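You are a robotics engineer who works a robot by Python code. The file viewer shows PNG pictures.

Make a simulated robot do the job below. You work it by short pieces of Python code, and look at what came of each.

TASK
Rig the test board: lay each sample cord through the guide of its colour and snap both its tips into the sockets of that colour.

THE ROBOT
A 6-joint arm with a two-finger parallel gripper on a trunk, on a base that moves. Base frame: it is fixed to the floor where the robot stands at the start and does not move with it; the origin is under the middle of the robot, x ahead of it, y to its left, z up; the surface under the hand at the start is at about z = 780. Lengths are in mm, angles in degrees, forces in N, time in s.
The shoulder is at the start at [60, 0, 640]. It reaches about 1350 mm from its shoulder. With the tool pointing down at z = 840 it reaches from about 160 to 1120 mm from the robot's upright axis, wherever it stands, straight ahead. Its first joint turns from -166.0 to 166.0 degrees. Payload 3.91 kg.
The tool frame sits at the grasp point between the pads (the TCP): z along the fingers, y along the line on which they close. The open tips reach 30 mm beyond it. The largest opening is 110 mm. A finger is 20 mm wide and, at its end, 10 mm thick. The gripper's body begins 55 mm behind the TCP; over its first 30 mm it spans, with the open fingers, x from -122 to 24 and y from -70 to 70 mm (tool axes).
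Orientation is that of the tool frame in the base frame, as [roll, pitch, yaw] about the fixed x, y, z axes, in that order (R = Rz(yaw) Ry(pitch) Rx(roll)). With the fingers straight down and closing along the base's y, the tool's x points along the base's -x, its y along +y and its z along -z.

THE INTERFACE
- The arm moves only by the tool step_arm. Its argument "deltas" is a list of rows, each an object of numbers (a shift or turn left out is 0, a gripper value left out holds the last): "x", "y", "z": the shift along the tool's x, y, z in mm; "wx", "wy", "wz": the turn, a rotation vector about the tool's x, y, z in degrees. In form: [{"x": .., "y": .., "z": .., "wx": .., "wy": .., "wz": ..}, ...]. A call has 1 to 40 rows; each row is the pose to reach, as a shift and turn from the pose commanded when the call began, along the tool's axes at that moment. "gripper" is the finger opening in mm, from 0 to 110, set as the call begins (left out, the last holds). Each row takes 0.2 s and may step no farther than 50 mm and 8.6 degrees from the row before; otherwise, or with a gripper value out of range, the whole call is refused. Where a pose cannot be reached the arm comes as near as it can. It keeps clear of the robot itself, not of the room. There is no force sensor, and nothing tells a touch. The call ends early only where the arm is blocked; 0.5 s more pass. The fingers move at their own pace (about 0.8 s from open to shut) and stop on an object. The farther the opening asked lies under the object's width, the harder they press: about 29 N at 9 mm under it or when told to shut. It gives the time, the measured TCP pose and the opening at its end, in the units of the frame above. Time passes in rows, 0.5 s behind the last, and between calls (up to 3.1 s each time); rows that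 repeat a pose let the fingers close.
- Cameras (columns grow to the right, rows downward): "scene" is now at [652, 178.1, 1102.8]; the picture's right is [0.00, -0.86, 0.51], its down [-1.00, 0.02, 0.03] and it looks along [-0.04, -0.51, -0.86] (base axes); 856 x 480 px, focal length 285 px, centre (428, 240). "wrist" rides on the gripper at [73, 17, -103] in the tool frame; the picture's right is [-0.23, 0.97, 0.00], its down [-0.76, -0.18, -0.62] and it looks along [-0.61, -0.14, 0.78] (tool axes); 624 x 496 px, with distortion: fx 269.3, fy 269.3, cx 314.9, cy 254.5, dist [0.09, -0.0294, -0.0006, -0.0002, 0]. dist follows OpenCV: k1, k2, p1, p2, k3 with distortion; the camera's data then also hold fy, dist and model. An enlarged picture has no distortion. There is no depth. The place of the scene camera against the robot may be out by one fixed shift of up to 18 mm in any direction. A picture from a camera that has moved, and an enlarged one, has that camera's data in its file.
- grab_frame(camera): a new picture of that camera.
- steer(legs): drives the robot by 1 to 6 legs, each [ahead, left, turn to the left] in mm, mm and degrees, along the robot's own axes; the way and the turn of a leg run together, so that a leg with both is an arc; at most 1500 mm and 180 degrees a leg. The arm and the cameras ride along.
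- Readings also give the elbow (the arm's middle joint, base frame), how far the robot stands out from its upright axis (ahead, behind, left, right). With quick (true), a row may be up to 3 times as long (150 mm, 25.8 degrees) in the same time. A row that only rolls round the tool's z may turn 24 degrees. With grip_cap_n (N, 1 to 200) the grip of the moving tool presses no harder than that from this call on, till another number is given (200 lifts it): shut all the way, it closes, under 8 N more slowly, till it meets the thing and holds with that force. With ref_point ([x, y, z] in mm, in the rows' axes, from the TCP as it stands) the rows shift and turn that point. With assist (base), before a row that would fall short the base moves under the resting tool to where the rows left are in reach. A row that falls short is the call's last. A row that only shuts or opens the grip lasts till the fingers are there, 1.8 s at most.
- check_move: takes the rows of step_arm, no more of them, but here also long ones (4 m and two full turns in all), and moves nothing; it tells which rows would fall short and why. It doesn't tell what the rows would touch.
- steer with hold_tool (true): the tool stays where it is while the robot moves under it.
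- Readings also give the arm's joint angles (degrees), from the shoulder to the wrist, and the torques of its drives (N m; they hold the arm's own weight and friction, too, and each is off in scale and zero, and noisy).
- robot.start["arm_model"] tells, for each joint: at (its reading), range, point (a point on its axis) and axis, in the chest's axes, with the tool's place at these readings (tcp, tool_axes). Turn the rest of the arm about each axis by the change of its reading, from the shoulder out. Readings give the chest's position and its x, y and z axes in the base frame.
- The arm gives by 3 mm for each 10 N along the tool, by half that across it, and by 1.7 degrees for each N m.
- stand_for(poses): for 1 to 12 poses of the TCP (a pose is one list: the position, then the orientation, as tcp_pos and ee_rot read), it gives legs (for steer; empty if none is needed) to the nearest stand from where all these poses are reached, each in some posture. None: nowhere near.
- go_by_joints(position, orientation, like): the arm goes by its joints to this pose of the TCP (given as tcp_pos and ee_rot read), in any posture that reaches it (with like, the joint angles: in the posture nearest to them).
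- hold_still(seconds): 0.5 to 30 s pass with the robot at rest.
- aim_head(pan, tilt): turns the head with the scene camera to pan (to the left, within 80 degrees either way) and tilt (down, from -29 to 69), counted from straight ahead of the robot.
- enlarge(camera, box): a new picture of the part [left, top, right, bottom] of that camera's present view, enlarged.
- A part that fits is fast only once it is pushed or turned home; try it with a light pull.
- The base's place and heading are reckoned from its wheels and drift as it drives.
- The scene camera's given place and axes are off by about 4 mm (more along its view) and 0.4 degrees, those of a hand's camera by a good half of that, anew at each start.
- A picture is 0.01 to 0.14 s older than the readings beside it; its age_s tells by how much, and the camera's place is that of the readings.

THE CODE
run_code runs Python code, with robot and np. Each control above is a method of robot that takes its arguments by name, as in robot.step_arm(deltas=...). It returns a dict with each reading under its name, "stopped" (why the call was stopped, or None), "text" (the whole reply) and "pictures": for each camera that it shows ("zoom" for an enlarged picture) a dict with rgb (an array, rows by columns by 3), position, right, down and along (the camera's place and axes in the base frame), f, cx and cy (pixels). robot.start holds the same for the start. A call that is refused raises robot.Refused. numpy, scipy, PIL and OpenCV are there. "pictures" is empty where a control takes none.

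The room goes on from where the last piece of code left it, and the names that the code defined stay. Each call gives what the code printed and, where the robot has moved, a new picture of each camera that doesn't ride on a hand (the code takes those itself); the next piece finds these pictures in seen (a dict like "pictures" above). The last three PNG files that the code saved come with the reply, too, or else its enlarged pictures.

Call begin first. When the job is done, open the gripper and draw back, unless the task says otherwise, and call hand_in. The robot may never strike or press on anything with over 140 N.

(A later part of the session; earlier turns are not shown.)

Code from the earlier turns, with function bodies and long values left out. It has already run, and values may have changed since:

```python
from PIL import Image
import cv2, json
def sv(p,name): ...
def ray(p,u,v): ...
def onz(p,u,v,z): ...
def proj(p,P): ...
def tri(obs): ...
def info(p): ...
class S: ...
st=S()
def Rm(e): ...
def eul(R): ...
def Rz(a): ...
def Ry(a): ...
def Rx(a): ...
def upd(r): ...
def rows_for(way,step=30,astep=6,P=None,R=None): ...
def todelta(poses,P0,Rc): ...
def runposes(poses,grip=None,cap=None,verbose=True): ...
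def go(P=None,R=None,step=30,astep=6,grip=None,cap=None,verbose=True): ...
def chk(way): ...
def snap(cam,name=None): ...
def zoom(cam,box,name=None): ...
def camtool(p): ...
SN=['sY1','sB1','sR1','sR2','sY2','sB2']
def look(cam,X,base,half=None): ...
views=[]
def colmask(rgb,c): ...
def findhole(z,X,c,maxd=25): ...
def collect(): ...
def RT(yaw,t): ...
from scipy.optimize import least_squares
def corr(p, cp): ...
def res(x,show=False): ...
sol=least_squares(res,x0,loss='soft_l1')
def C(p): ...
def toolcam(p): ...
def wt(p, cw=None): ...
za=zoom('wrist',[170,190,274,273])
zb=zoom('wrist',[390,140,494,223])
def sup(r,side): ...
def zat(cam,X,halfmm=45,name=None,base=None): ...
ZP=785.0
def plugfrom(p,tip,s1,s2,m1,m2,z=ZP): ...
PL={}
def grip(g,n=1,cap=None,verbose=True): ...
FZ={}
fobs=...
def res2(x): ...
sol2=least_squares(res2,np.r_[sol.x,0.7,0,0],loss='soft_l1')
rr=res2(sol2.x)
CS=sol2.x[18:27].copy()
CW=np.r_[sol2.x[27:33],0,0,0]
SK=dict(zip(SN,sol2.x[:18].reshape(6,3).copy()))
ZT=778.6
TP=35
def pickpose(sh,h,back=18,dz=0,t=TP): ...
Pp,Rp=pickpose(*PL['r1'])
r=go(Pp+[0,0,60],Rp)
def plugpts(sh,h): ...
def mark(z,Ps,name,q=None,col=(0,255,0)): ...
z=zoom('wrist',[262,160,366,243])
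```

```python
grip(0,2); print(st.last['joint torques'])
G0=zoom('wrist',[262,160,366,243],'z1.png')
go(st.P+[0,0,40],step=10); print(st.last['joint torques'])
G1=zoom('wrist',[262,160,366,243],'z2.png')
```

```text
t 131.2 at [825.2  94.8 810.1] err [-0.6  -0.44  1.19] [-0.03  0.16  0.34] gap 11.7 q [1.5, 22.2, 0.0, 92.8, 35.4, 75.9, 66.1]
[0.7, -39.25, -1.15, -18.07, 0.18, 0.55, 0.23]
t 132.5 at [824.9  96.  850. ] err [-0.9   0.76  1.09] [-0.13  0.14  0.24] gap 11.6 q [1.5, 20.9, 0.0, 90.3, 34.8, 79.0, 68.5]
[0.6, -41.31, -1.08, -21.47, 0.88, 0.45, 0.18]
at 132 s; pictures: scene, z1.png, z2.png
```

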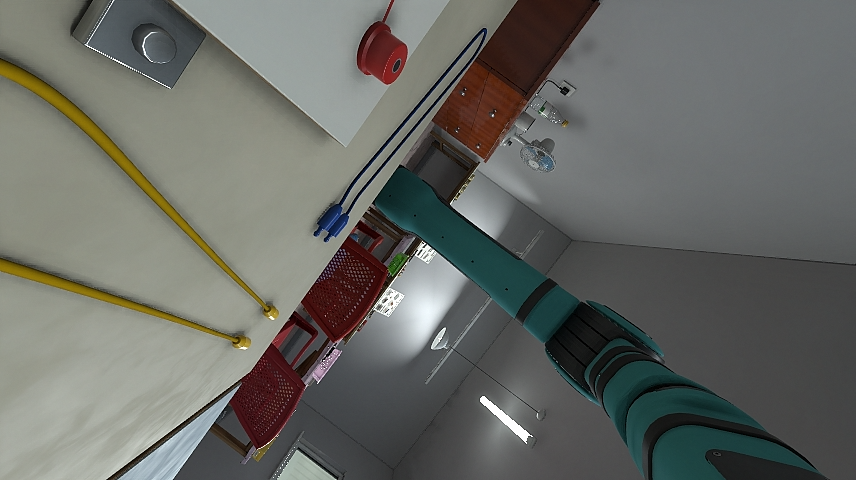

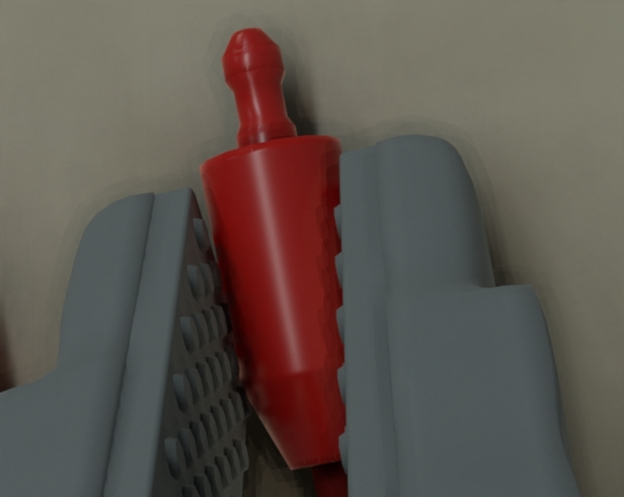

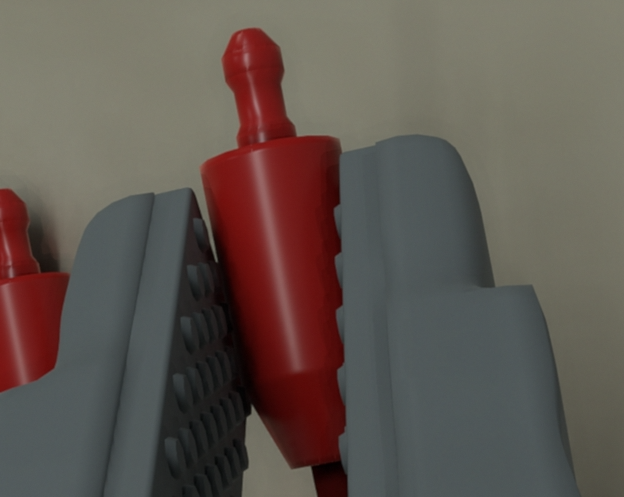

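```python
HT=np.array([np.cos(np.radians(TP)),0,np.sin(np.radians(TP))]); UT=np.array([np.sin(np.radians(TP)),0,-np.cos(np.radians(TP))])
COR=np.array([-10,0,30.])
def inhand(z,u,v,hgt=5.6):
    o,d=ray(wt(z),u,v); s=(hgt-(o-COR)@UT)/(d@UT); X=o+s*d
    s2=-o[1]/d[1]; X2=o+s2*d
    return X,(X-COR)@HT,(X2-COR)@UT
for nm,uv in dict(tip=(247,28),ball=(253,65),neck=(267,135),shl=(201,168),shr=(340,137),back=(327,462)).items(): print(nm,inhand(G1,*uv))
go(st.P+[-20,-10,90],step=25)
go([700,-10,960],RT(-90,0),step=25,astep=5)
r=robot.aim_head(pan=0,tilt=0)
go([600,-70,940],RT(-95,-55),step=25,astep=5)
w=snap('wrist','w.png')
```

```text
tip (array([18.23,  0.14, 42.93]), np.float64(30.542087270000255), np.float64(4.468611361128758))
ball (array([15.51,  0.04, 41.03]), np.float64(27.220398433739458), np.float64(5.281872172186794))
neck (array([10.3 ,  0.08, 37.38]), np.float64(20.861537630135377), np.float64(4.931182314250481))
shl (array([ 9.01, -6.43, 36.47]), np.float64(19.279877023055207), np.float64(43.457463055156786))
shr (array([ 8.99,  6.53, 36.46]), np.float64(19.255554741003277), np.float64(-74.40075167330106))
back (array([-14.25,  -0.2 ,  20.19]), np.float64(-9.10706076203843), np.float64(7.136668508585657))
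t 133.7 at [803.9  85.2 938.2] err [-1.9  -0.04 -0.71] [-0.11  0.06  0.18] gap 11.6 q [2.2, 17.1, 0.0, 86.3, 34.0, 85.8, 72.4]
t 135.7 at [699.5 -11.2 960.5] err [-0.5 -1.2  0.5] [ 0. -0. -0.] gap 11.6 q [0.9, 4.2, 0.0, 96.8, -0.1, 78.8, 89.2]
t 140.9 at [600.6 -69.8 940.6] err [0.6 0.2 0.6] [-0.   -0.06  0.18] gap 11.6 q [-10.0, -0.8, 0.0, 114.0, -52.5, 88.0, 117.5]
at 141 s; pictures: scene, w.png
```

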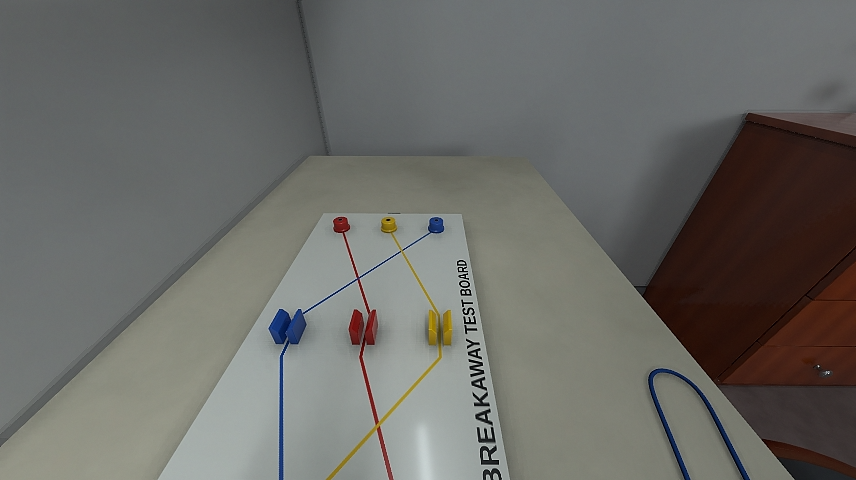

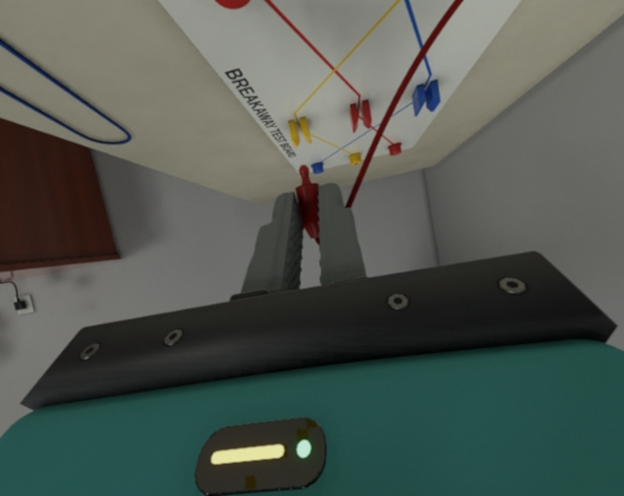

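```python
TIP=COR+30.5*HT+5.3*UT; print(TIP)
RI=RT(-95,-55); print(RI@HT)
def tipto(X,R=None,**k):
    R=st.R if R is None else R
    return go(np.array(X)-R@TIP,R,**k)
r=robot.aim_head(pan=0,tilt=18)
tipto(SK['sR1']+[0,0,40],RI,step=20)
tipto(SK['sR1']+[0,0,12],RI,step=10)
z=zoom('wrist',[252,120,356,203]); mark(z,[SK['sR1'],st.P+st.R@TIP],'z1.png')
w=snap('wrist','w.png')
```

```text
[18.02  0.   43.15]
[ 0.  0. -1.]
t 143.2 at [581.3 -68.1 889.3] err [ 0.15 -0.34  0.06] [-0.1   0.01  0.  ] gap 11.6 q [-10.5, -0.6, 0.0, 119.5, -52.5, 85.0, 122.3]
t 144.4 at [580.7 -68.  861.5] err [-0.45 -0.24  0.26] [-0.01 -0.06 -0.02] gap 11.6 q [-10.5, 0.7, 0.0, 121.4, -52.7, 83.1, 124.8]
at 144 s; pictures: scene, z1.png, w.png
```

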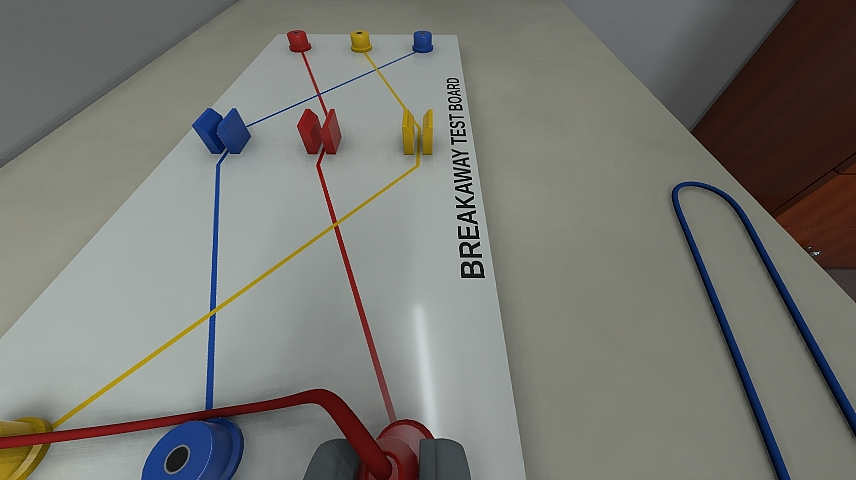

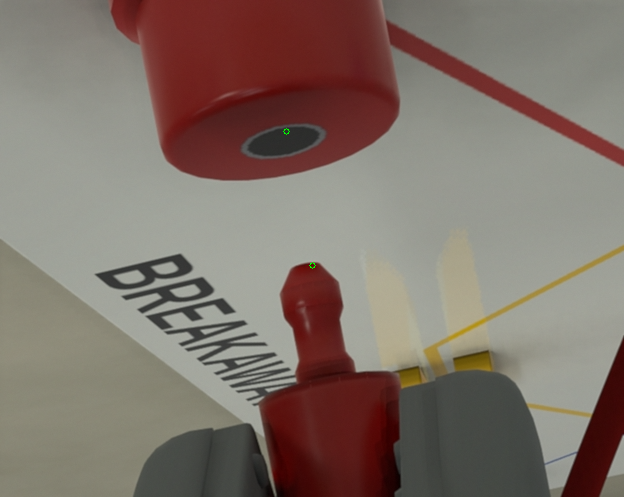

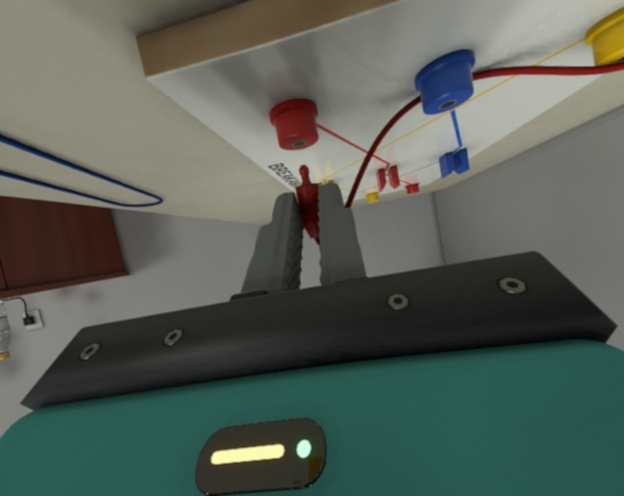

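```python
r=robot.aim_head(pan=0,tilt=24); print(r['head pan, tilt'],r['stopped'])
s=snap('scene')
z=zat('scene',SK['sR1']+[0,0,10],35,base=s)
ring=lambda X,rad,n=12:[X+rad*np.array([np.cos(a),np.sin(a),0]) for a in np.arange(n)*2*np.pi/n]
tipW=st.P+st.R@TIP
mark(z,ring(SK['sR1'],11)+ring(tipW+[0,0,31.3],6.4)+[tipW+[0,0,39.3]],'z1.png')
```

```text
[-0.1, 24.0] None
at 145 s; pictures: scene, z1.png
```

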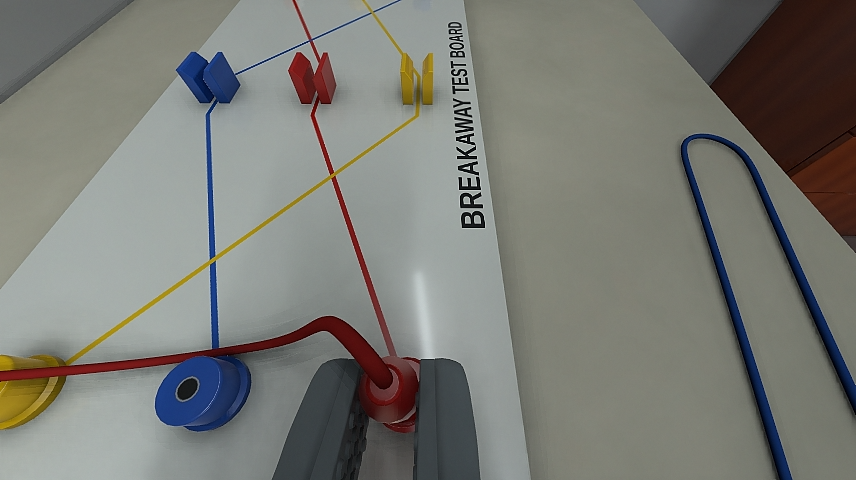

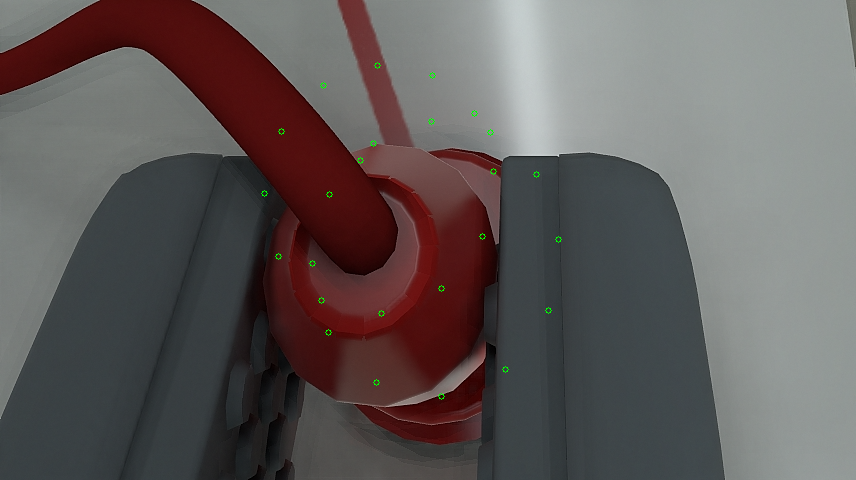

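```python
_corr0=corr
def C(p):
    if p['cam']!='scene': return _corr0(p,CW)
    q=dict(p); q['R']=np.array([p['down'],-np.array(p['right']),p['along']]).T
    q=_corr0(q,CS); q['R']=p['R']; return q
mark(z,ring(SK['sR1'],10.5)+ring(tipW+[0,0,31.3],6.4)+[tipW+[0,0,39.3]],'z1.png')
q=C(z); print(q['position'],tipW)
print('socket',onz(q,432,286,809.6),'plug',onz(q,381,275,tipW[2]+31.3),'top',onz(q,362,253,tipW[2]+39.3))
print(np.linalg.norm(onz(q,435,148,809.6)-onz(q,430,424,809.6)),np.linalg.norm(onz(q,385,144,tipW[2]+31.3)-onz(q,378,406,tipW[2]+31.3)))
print('blue',onz(C(s),187,389,809.8),SK['sB1'])
```

```text
[571.05 -85.85 922.16] [578.97 -92.68 821.72]
socket [579.26 -92.7  809.6 ] plug [578.88 -90.84 853.02] top [578.89 -91.31 861.02]
21.924716073639313 12.901487158832923
blue [ 654.02 -100.31  809.8 ] [653.52 -99.63 809.96]
at 145 s; pictures: z1.png
```

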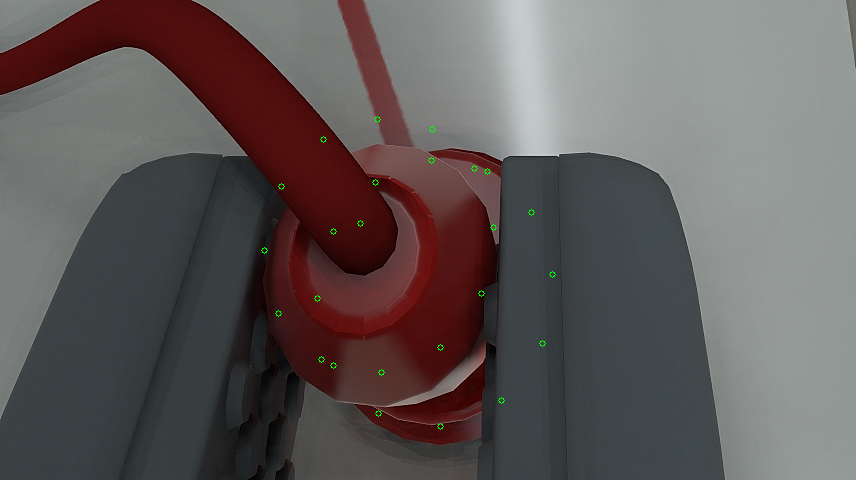

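```python
TIP=COR+30.3*HT+6.7*UT
def tq(): return np.array(st.last['joint torques'])
tipto(SK['sR1']+[0,0,2],step=5); print(tq())
z1=zoom('wrist',[252,120,356,203],'z1.png')
z=zat('scene',SK['sR1']+[0,0,10],35,name='z2.png')
tipto(SK['sR1']+[0,0,-3],step=2.5); print(tq())
z3=zoom('wrist',[252,120,356,203],'z3.png')
```

```text
t 146.4 at [579.3 -70.1 851.9] err [-1.73 -0.95  0.86] [-0.1  -0.05  0.08] gap 11.6 q [-10.4, 1.1, 0.0, 122.1, -52.9, 82.3, 125.7]
[  0.94 -22.1   -1.44 -18.49  -0.7    0.78   0.1 ]
t 147.2 at [580.1 -68.9 847.3] err [-0.93  0.25  1.26] [-0.2  -0.04  0.08] gap 11.6 q [-10.4, 1.4, 0.0, 122.3, -53.1, 82.1, 126.2]
[ -0.2  -21.02  -1.43 -18.41  -0.31   0.38   0.13]
at 147 s; pictures: scene, z1.png, z2.png, z3.png
```

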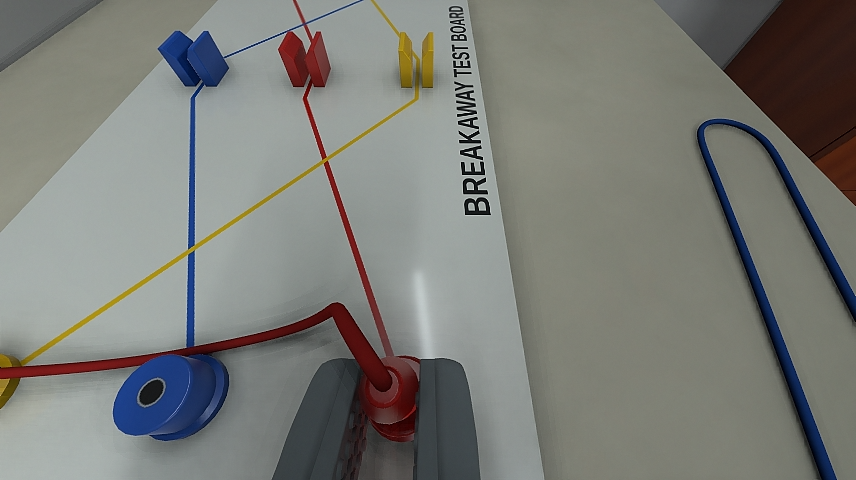

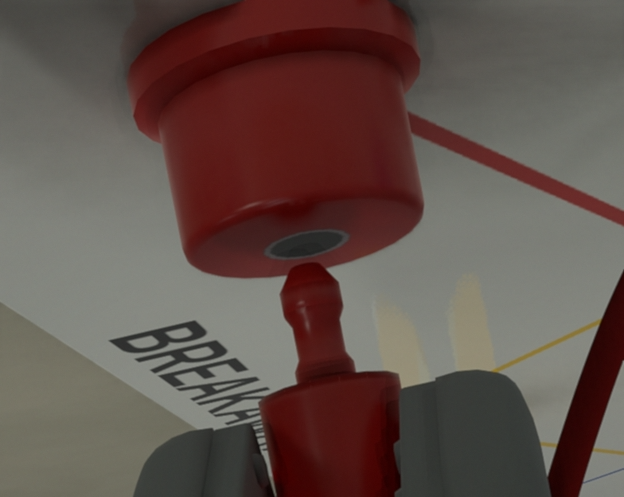

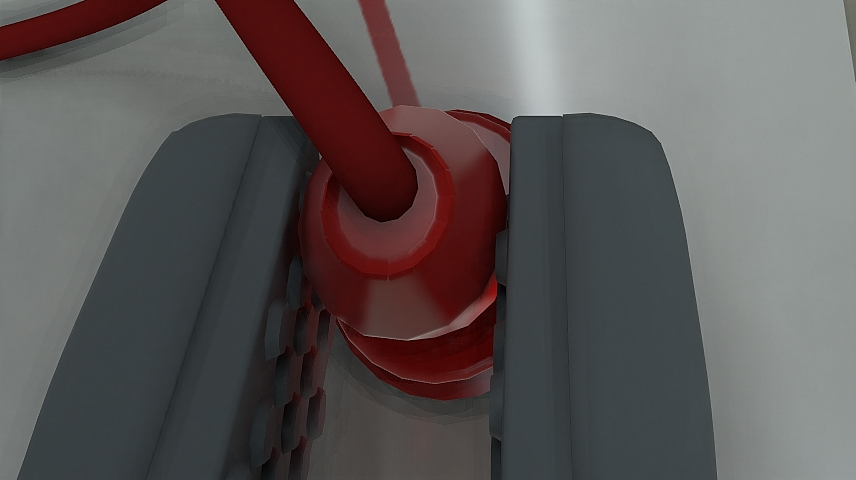

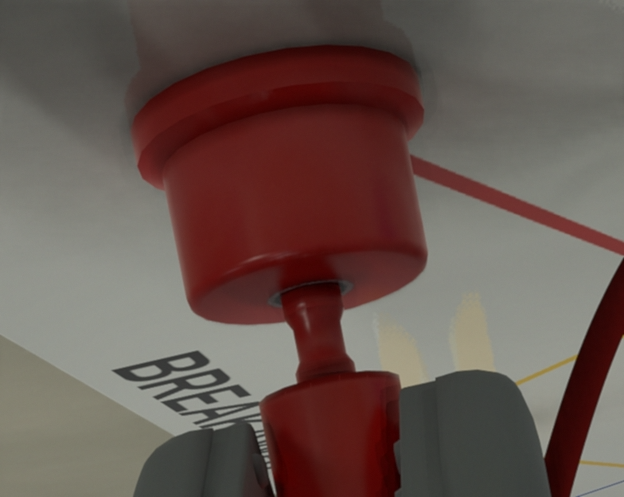

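```python
def montage(ims,name,cols=2,scale=1.0):
    ims=[i['rgb'] if isinstance(i,dict) else i for i in ims]
    while len(ims)%cols: ims.append(np.zeros_like(ims[0]))
    im=np.vstack([np.hstack(ims[i:i+cols]) for i in range(0,len(ims),cols)])
    if scale!=1: im=cv2.resize(im,None,fx=scale,fy=scale,interpolation=cv2.INTER_AREA)
    Image.fromarray(im).save(name)
ims=[]
for d in (-6,-9,-11,-13):
    tipto(SK['sR1']+[0,0,d],step=2); print(d,tq())
    ims.append(zoom('wrist',[252,130,356,213]))
montage(ims,'m.png')
```

```text
t 148.0 at [581.9 -69.5 843.9] err [ 0.87 -0.35  0.86] [-0.3  -0.03  0.08] gap 11.6 q [-10.5, 1.6, 0.0, 122.5, -53.3, 82.0, 126.5]
-6 [ -0.8  -20.61  -1.63 -17.42   0.04   0.23   0.1 ]
t 148.6 at [580.9 -69.6 842.6] err [-0.13 -0.45  2.56] [-0.6  -0.   -0.02] gap 11.6 q [-10.5, 1.7, 0.0, 122.6, -53.4, 82.0, 126.7]
-9 [ -1.14 -18.66  -0.89 -15.76   0.58  -0.22   0.1 ]
t 149.1 at [580.2 -69.1 841.4] err [-0.83  0.05  3.36] [-0.7   0.   -0.02] gap 11.6 q [-10.6, 1.8, 0.0, 122.7, -53.5, 82.0, 126.9]
-11 [ -0.9  -16.78  -1.69 -13.56   1.08  -0.76   0.13]
t 149.7 at [581.2 -69.7 838.9] err [ 0.17 -0.55  2.86] [-0.6  -0.    0.08] gap 11.6 q [-10.5, 2.0, 0.0, 122.9, -53.5, 81.7, 127.1]
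-13 [ -0.53 -18.11  -1.9  -15.37   0.76  -0.38   0.15]
at 150 s; pictures: scene, m.png
```

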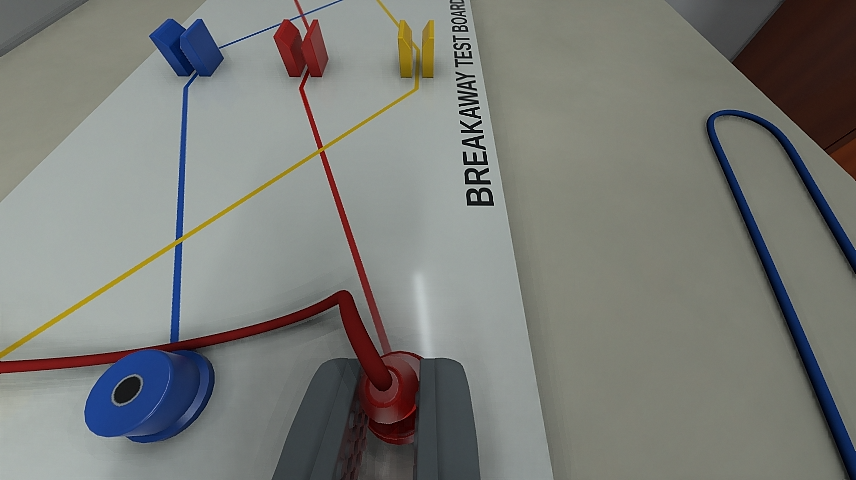

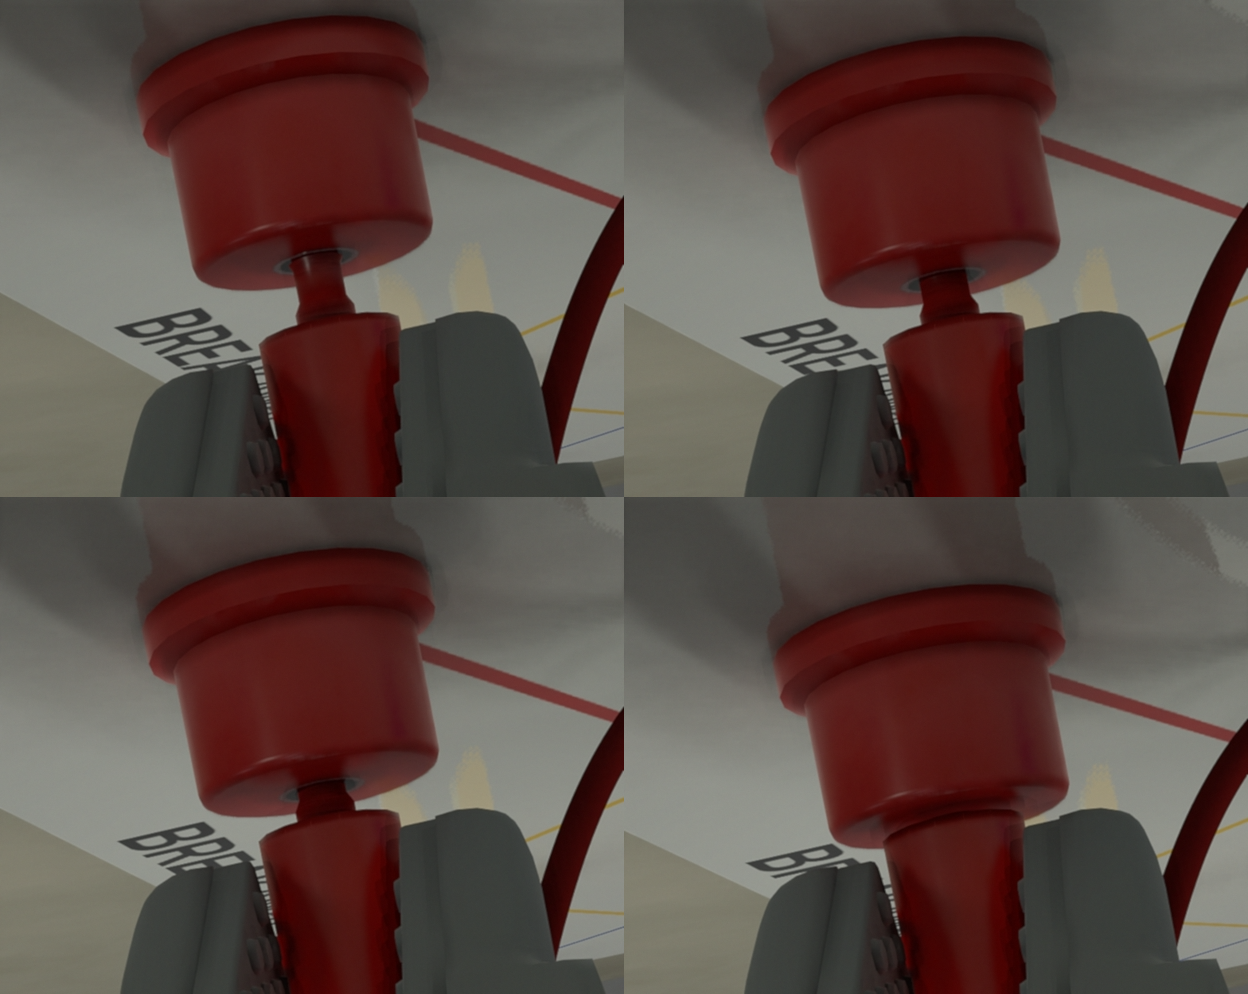

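```python
ims=[]
for d in (-15,-11.2,-9.5,-11.5):
    tipto(SK['sR1']+[0,0,d],step=2); print(d,tq())
    ims.append(zoom('wrist',[252,130,356,213]))
montage(ims,'m.png')
```

```text
t 150.1 at [581.  -69.4 838.4] err [-0.03 -0.25  4.36] [-0.6  -0.    0.08] gap 11.6 q [-10.5, 2.0, 0.0, 122.9, -53.5, 81.7, 127.1]
-15 [ -1.34 -17.54  -0.88 -15.15   1.1   -0.67   0.15]
t 150.8 at [581.  -69.5 838.5] err [-0.03 -0.35  0.66] [-0.4   0.03  0.2 ] gap 11.6 q [-10.5, 1.9, 0.0, 122.9, -53.4, 81.6, 127.0]
-11.2 [ -0.77 -20.92  -1.12 -18.47  -0.16   0.24   0.11]
t 151.1 at [581.  -69.6 838.6] err [-0.03 -0.45 -0.94] [-0.2   0.02  0.1 ] gap 11.6 q [-10.4, 1.8, 0.0, 122.9, -53.2, 81.5, 126.9]
-9.5 [ -0.14 -23.4   -1.78 -19.3   -0.67   0.94   0.13]
t 151.5 at [580.9 -69.7 838.7] err [-0.13 -0.55  1.16] [-0.01 -0.06 -0.02] gap 11.6 q [-10.4, 1.8, 0.0, 122.9, -53.1, 81.3, 126.8]
-11.5 [ -0.57 -22.53  -1.1  -19.13  -0.81   1.     0.13]
at 152 s; pictures: scene, m.png
```

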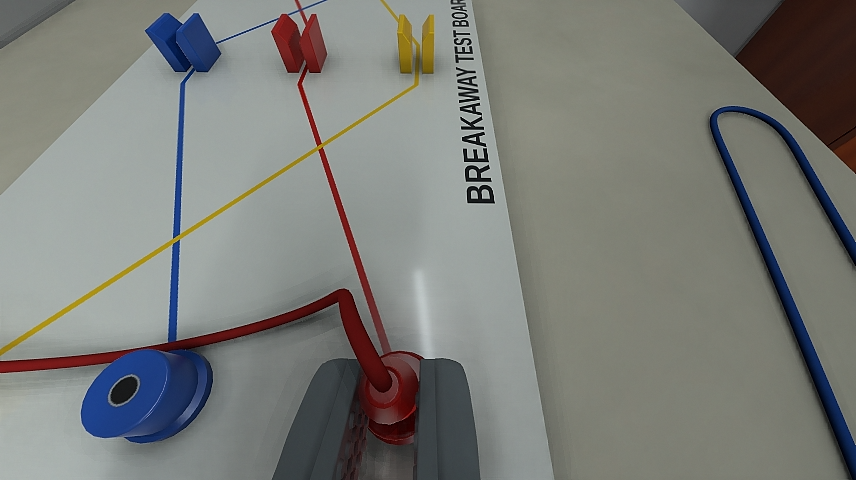

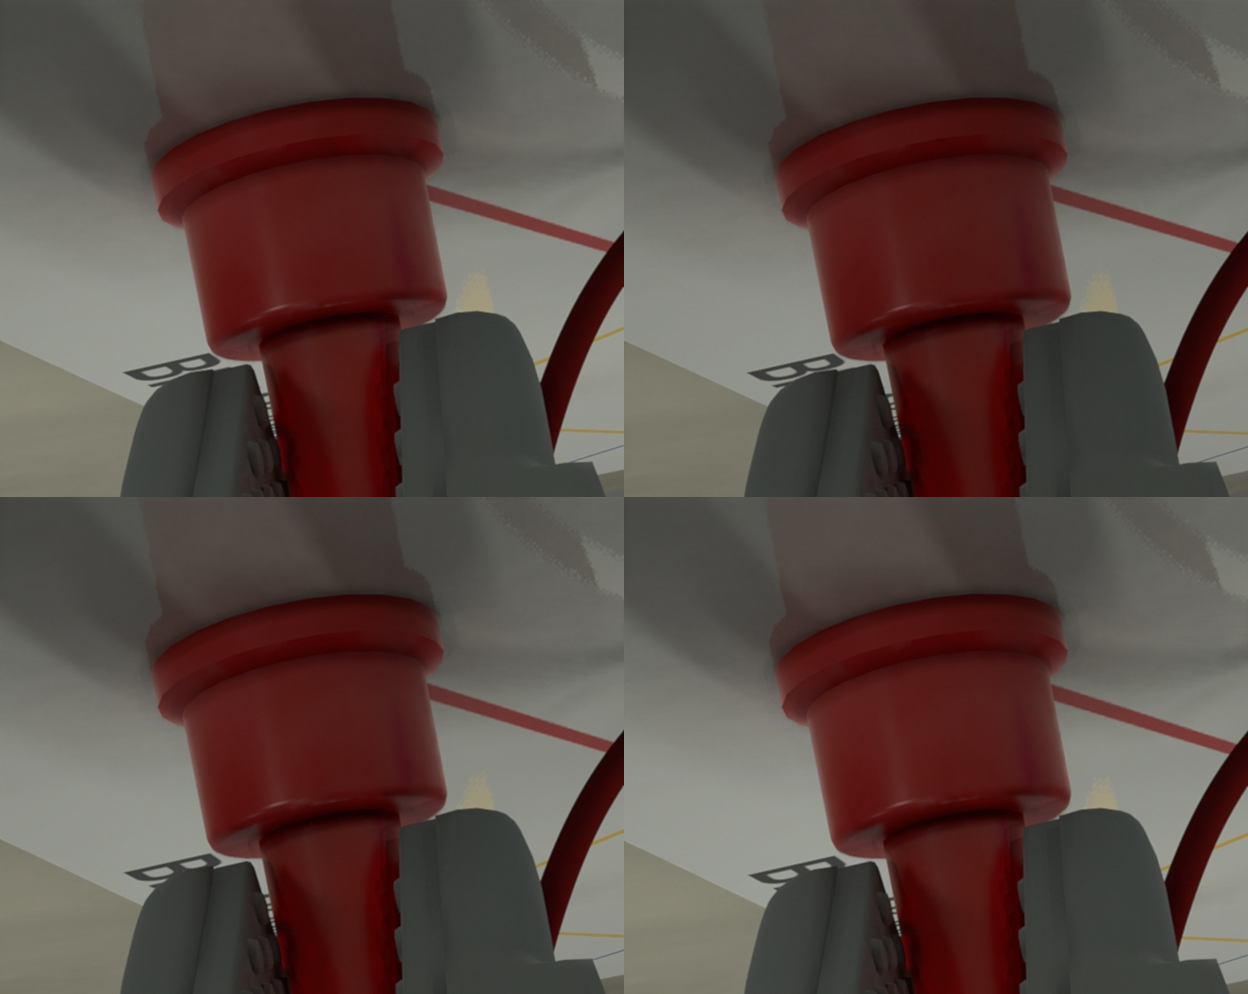

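```python
tipto(SK['sR1']+[0,0,-8.5],step=2); print(tq()); za_=zoom('wrist',[252,130,356,213])
tipto(SK['sR1']+[0,0,-10.8],step=2); print(tq())
grip(30,2)
go(st.P-st.R[:,2]*45,step=15)
zb_=zoom('wrist',[232,130,388,254]); montage([za_,zb_],'m.png')
robot.aim_head(pan=0,tilt=0)
go(st.P+[0,20,110],step=30)
go([560,-60,1080],RT(0,0))
```

```text
t 152.1 at [580.9 -69.8 838.8] err [-0.13 -0.65 -1.74] [ 0.2  -0.02  0.2 ] gap 11.6 q [-10.3, 1.7, 0.0, 122.8, -52.9, 81.3, 126.7]
[  0.58 -26.53  -1.35 -22.87  -2.05   2.     0.29]
t 152.7 at [581.9 -69.9 839.3] err [ 0.87 -0.75  1.06] [-0.01 -0.11 -0.04] gap 11.6 q [-10.3, 1.7, 0.0, 122.8, -53.0, 81.3, 126.7]
[ -0.04 -23.49  -1.19 -19.01  -1.09   1.5    0.11]
t 153.5 at [581.7 -69.5 839.2] err [ 0.67 -0.35  0.96] [-0.   -0.06  0.08] gap 29.4 q [-10.4, 1.7, 0.0, 122.8, -53.1, 81.4, 126.8]
t 154.6 at [583.8 -31.6 863.3] err [-0.44  0.83 -0.75] [-0.   -0.06  0.08] gap 29.4 q [-14.2, 1.5, 0.0, 120.1, -51.0, 85.7, 126.4]
t 157.2 at [584.3 -13.1 973.9] err [ 0.06 -0.67 -0.15] [ 0.2  -0.02  0.1 ] gap 29.4 q [-16.1, -2.0, 0.0, 111.6, -50.1, 94.7, 118.2]
t 161.4 at [ 561.5  -60.9 1080.9] err [ 1.5 -0.9  0.9] [-0.   0.1  0.1] gap 29.4 q [7.0, -8.8, 0.0, 98.0, 0.1, 90.9, -7.2]
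at 161 s; pictures: scene, m.png
```

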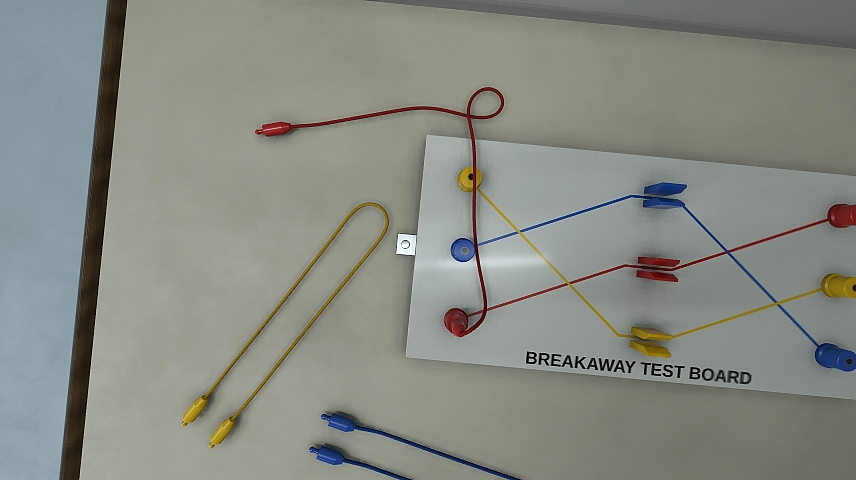

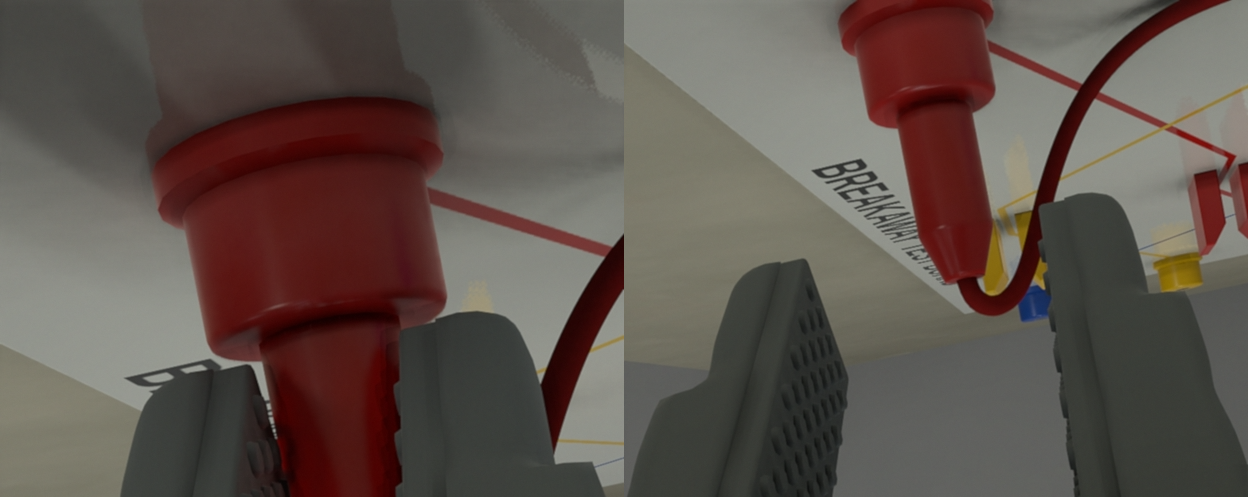

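```python
def findplug(z,c,guess,zp=ZP,show=None):
    # rectify onto the plane z=zp, 10 px/mm, fit plug template
    q=C(z); N=700; sc=10.
    gx,gy=np.meshgrid((np.arange(N)-N/2)/sc+guess[0],(np.arange(N)-N/2)/sc+guess[1])
    uv=proj(q,np.stack([gx.ravel(),gy.ravel(),np.full(N*N,zp)],1)).astype(np.float32)
    im=cv2.remap(z['rgb'],uv[:,0].reshape(N,N),uv[:,1].reshape(N,N),cv2.INTER_LINEAR)
    m=colmask(im,c).astype(np.uint8); m=cv2.morphologyEx(m,cv2.MORPH_CLOSE,np.ones((9,9),np.uint8))
    dt=cv2.distanceTransform(m,cv2.DIST_L2,5)
    n,lab,stt,cen=cv2.connectedComponentsWithStats((dt>45).astype(np.uint8))
    i=1+np.argmin([np.linalg.norm(cen[k]-N/2) for k in range(1,n)]); c0=(cen[i]-N/2)/sc
    s=np.arange(-36,16,0.4); t=np.arange(-9,9.01,0.3); Sg,Tg=np.meshgrid(s,t)
    prof=np.interp(Sg,[-40,-28.1,-28,-20,0,0.05,2,3,6,8,9.5,11.2,11.25,20],[1.8,1.8,3.3,6.4,6.4,2.6,2.4,2.1,2.1,2.75,2.6,1.1,-1,-1])
    Wt=np.where(np.abs(Tg)<prof,1.,-1.); mf=cv2.GaussianBlur(m.astype(np.float32),(0,0),2)*2-1
    def score(x):
        h=np.array([np.cos(x[2]),np.sin(x[2])]); nn=np.array([-h[1],h[0]])
        X=x[0]+Sg*h[0]+Tg*nn[0]; Y=x[1]+Sg*h[1]+Tg*nn[1]
        return -np.mean(Wt*cv2.remap(mf,(X*sc+N/2).astype(np.float32),(Y*sc+N/2).astype(np.float32),cv2.INTER_LINEAR,borderValue=-1))
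    c_=[np.r_[c0+12*np.array([np.cos(a),np.sin(a)]),a] for a in np.radians(np.arange(0,360,6))]
    x=min(c_,key=score)
    from scipy.optimize import minimize
    o=minimize(score,x,method='Nelder-Mead',options=dict(initial_simplex=np.vstack([x,x+np.diag([1,1,0.05])]),xatol=1e-3,fatol=1e-5))
    x=o.x; sh=np.array([guess[0]+x[0],guess[1]+x[1],zp]); h=np.array([np.cos(x[2]),np.sin(x[2]),0])
    print('plug',sh,'az',round(np.degrees(x[2]),1),'fit',round(-o.fun,3))
    if show: mark(z,plugpts(sh,h),show)
    return sh,h
s=snap('scene'); g=onz(C(s),276,129,785); print(g)
go([g[0]-105,g[1],930],RT(0,0))
z=zat('scene',g,50); PL['r2']=findplug(z,'R',g,show='z1.png')
# board frame
Cb=(SK['sB1']+SK['sY2']+SK['sY1']+SK['sB2']+SK['sR1']+SK['sR2'])/6; U=(SK['sR2']+SK['sY2']+SK['sB2']-SK['sY1']-SK['sB1']-SK['sR1']); U[2]=0; U/=np.linalg.norm(U); V=np.cross([0,0,1.],U)
def B(u,v,z): return np.array([Cb[0],Cb[1],0])+u*U+v*V+[0,0,z]
def toB(X): X=np.array(X); return np.stack([(X-Cb)@U,(X-Cb)@V,X[...,2]],-1)
print(Cb,U,V,np.degrees(np.arctan2(U[1],U[0]))); print({n:toB(SK[n]) for n in SN})
sl=views[-1][0]; s2=views[0][0]
print('blue guide top',tri([(C(s2),420,129),(C(sl),688,123)]),tri([(C(s2),454,131),(C(sl),720,125)]))
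print('red guide top',tri([(C(s2),411,234),(C(sl),712,212)]),tri([(C(s2),441,268),(C(sl),758,247)]))
for a in [((420,129),(688,123)),((454,131),(720,125)),((411,234),(712,212)),((441,268),(758,247))]: print(toB(tri([(C(s2),*a[0]),(C(sl),*a[1])])[0]))
```

```text
[785.65 104.81 785.  ]
t 163.7 at [680.  106.  930.3] err [-0.65  1.19  0.3 ] [-0.1  0.2  0.1] gap 29.4 q [-9.7, 3.7, 0.0, 100.6, 0.1, 75.7, 9.6]
plug [783.81 115.69 785.  ] az 99.7 fit 0.955
[ 634.83 -299.42  809.61] [-0.09 -1.    0.  ] [ 1.   -0.09  0.  ] -95.37312783471646
{'sY1': array([-200.69,   75.08,  809.91]), 'sB1': array([-200.66,   -0.11,  809.96]), 'sR1': array([-200.61,  -74.97,  809.72]), 'sR2': array([200.71,  75.35, 809.19]), 'sY2': array([200.75,   0.  , 809.16]), 'sB2': array([200.49, -75.35, 809.71])}
blue guide top (array([ 721.32, -295.46,  817.52]), [0.37, 0.37]) (array([ 720.15, -319.7 ,  816.78]), [0.37, 0.37])
red guide top (array([ 647.27, -288.8 ,  817.27]), [0.35, 0.35]) (array([ 623.06, -310.21,  816.8 ]), [0.4, 0.4])
[-12.04  85.73 817.52]
[ 12.2   86.85 816.78]
[-11.73  11.39 817.27]
[ 11.84 -10.71 816.8 ]
at 164 s; pictures: scene, z1.png
```

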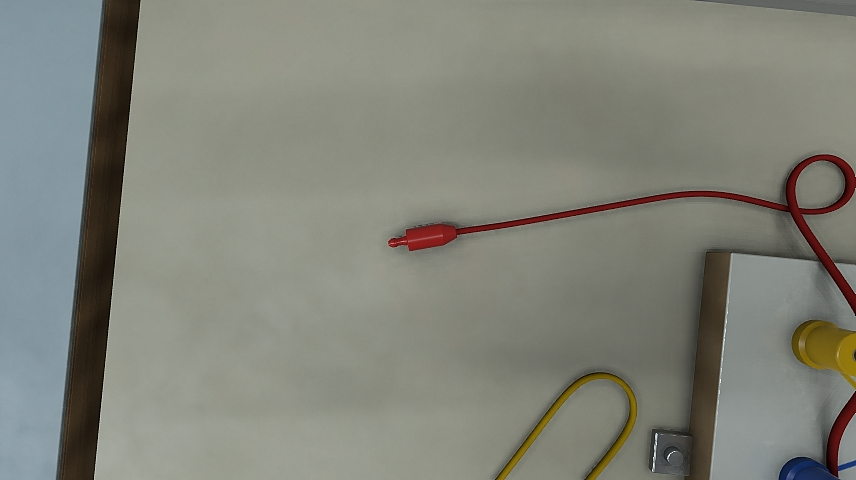

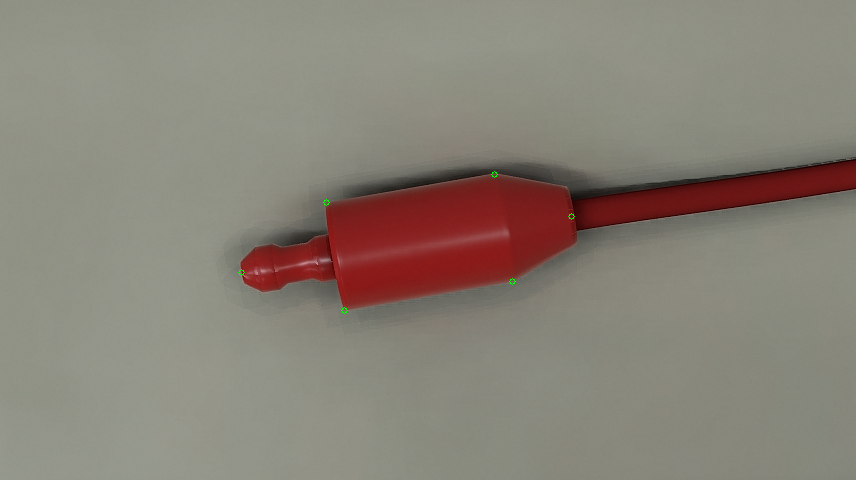

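```python
def pick(key,pan=-78,back=17.5,opening=28):
    sh,h=PL[key]; Pp,Rp=pickpose(sh,h,back=back)
    robot.aim_head(pan=pan,tilt=15)
    r=go(Pp+[0,0,120],Rp,grip=opening)
    r=go(Pp+[0,0,25],Rp,step=25); print(r['stands out'])
    z=zoom('wrist',[262,160,366,243]); 
    sh2,h2=findplug(z,key[0].upper(),sh-10*h,show='z1.png')
    print('diff',sh2-sh)
    return (sh+sh2)/2,h
def pick2(sh,h,back=17.5):
    Pp,Rp=pickpose(sh,h,back=back)
    go(Pp+[0,0,8],Rp,step=10); print(tq())
    go(Pp+[0,0,2.5],step=4); print(tq())
    go(Pp,step=3); print(tq())
    a=zoom('wrist',[262,160,366,243])
    grip(0,2); print(tq())
    go(st.P+[0,0,40],step=10)
    b=zoom('wrist',[262,160,366,243]); montage([a,b],'m.png'); return b
go(st.P+[0,0,30])
shh=pick('r2')
G2=pick2(*shh)
```

```text
t 164.5 at [680.9 104.5 960.6] err [ 0.25 -0.31  0.6 ] [-0.   0.1  0.1] gap 29.4 q [-9.6, 3.3, 0.0, 97.8, 0.1, 78.7, 9.5]
t 170.1 at [787.9  89.4 930. ] err [-0.39 -0.16  1.09] [ 0.32 -0.11 -0.15] gap 27.9 q [2.1, 15.5, 0.0, 89.7, 34.6, 83.9, 71.6]
t 171.3 at [785.6  89.  833.2] err [-2.69 -0.56 -0.71] [ 0.32 -0.11 -0.05] gap 27.9 q [2.1, 17.8, 0.0, 96.8, 35.6, 76.3, 66.0]
[866.0, 305.0, 305.0, 305.0]
plug [782.19 117.04 785.  ] az 99.9 fit 0.908
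diff [-1.62  1.35  0.  ]
t 172.2 at [787.3  90.6 816.3] err [-0.18  0.37 -0.61] [ 0.32 -0.11 -0.15] gap 27.9 q [2.0, 18.3, 0.0, 97.8, 35.8, 74.9, 65.2]
[  0.14 -39.51  -1.27 -20.19   0.72   0.36   0.19]
t 173.1 at [786.3  88.7 811.2] err [-1.18 -1.53 -0.21] [ 0.32 -0.11 -0.05] gap 27.9 q [2.1, 18.5, 0.0, 98.1, 35.9, 74.5, 64.8]
[ -0.08 -39.9   -1.48 -20.38   0.82   0.34   0.19]
t 173.6 at [785.   90.3 810.8] err [-2.48  0.07  1.89] [ 0.32 -0.11 -0.05] gap 28.0 q [2.1, 18.5, 0.0, 98.3, 35.9, 74.3, 64.7]
[  0.66 -35.95  -1.2  -18.36   0.4    0.44   0.09]
t 174.3 at [784.5  89.9 810.8] err [-2.98 -0.33  1.89] [ 0.3   0.05 -0.04] gap 11.6 q [2.1, 18.6, 0.0, 98.2, 35.9, 74.5, 64.8]
[ -0.04 -35.75  -1.29 -19.4    0.59  -0.07   0.18]
t 175.6 at [787.1  90.3 849.5] err [-0.38  0.07  0.59] [ 0.13 -0.14 -0.05] gap 12.0 q [2.0, 17.3, 0.0, 95.7, 35.3, 77.4, 67.1]
at 176 s; pictures: scene, z1.png, m.png
```

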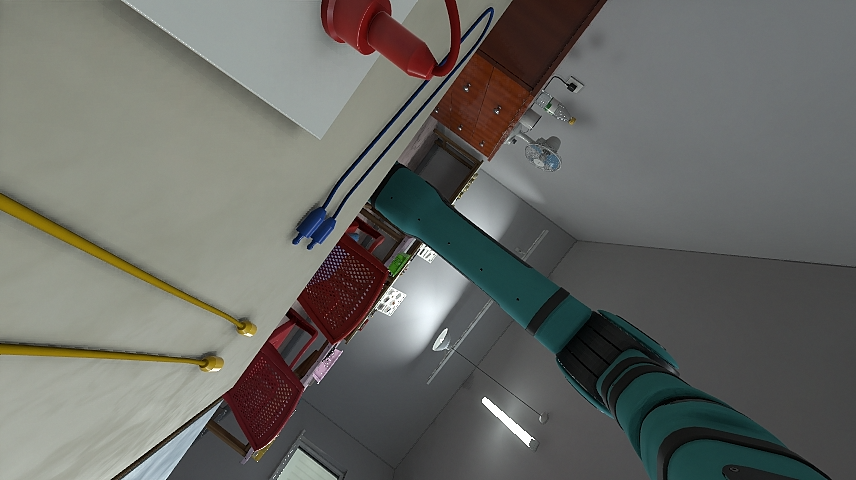

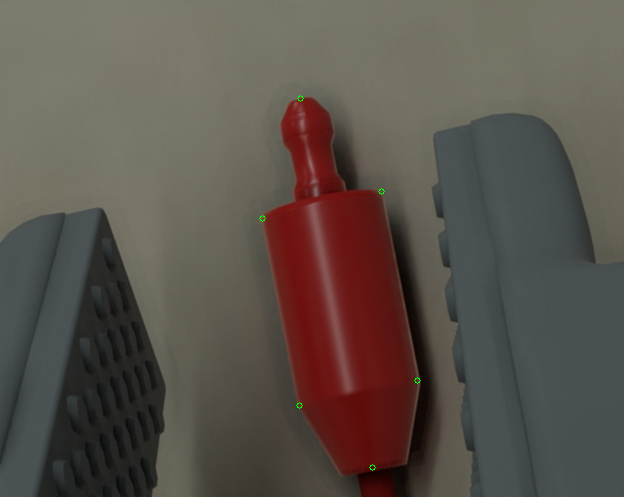

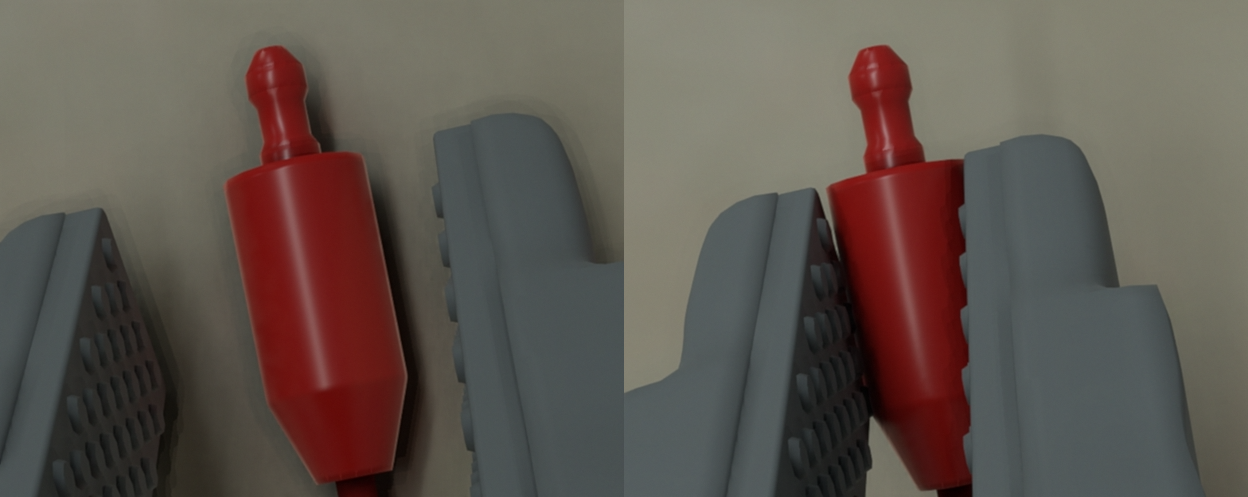

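```python
for nm,uv in dict(tip=(874-624,45),ball=(881-624,82),neck=(894-624,157),shl=(828-624,190),back=(955-624,486)).items(): print(nm,inhand(G2,*uv,hgt=6.7))
go(st.P+[-10,-10,120],step=25)
robot.aim_head(pan=0,tilt=24)
H2=zoom('scene',[330,340,500,436],'z1.png')
go(B(-330,20,1150),RT(-80,0),step=25,astep=4)
w=snap('wrist','w.png')
```

```text
tip (array([17.36,  0.25, 40.98]), np.float64(28.714568930114197), np.float64(4.669269680295018))
ball (array([14.64,  0.24, 39.08]), np.float64(25.394113925831334), np.float64(4.76893142025383))
neck (array([ 9.13,  0.11, 35.22]), np.float64(18.66325098626303), np.float64(5.8169451230675575))
shl (array([ 7.83, -6.36, 34.31]), np.float64(17.07858349793226), np.float64(43.96780914816528))
back (array([-15.43,  -0.11,  18.02]), np.float64(-11.319966513402438), np.float64(7.5798658839627855))
t 177.1 at [777.9  80.2 968.1] err [ 0.42 -0.03 -0.81] [0.2  0.03 0.06] gap 12.0 q [2.9, 13.9, 0.0, 87.6, 34.3, 87.4, 73.0]
t 181.7 at [ 687.2   27.5 1151.2] err [1.56 0.24 1.2 ] [ 0.13 -0.18  0.1 ] gap 12.0 q [-2.5, 4.0, 0.0, 77.0, 0.0, 98.5, 82.4]
at 183 s; pictures: scene, z1.png, w.png
```

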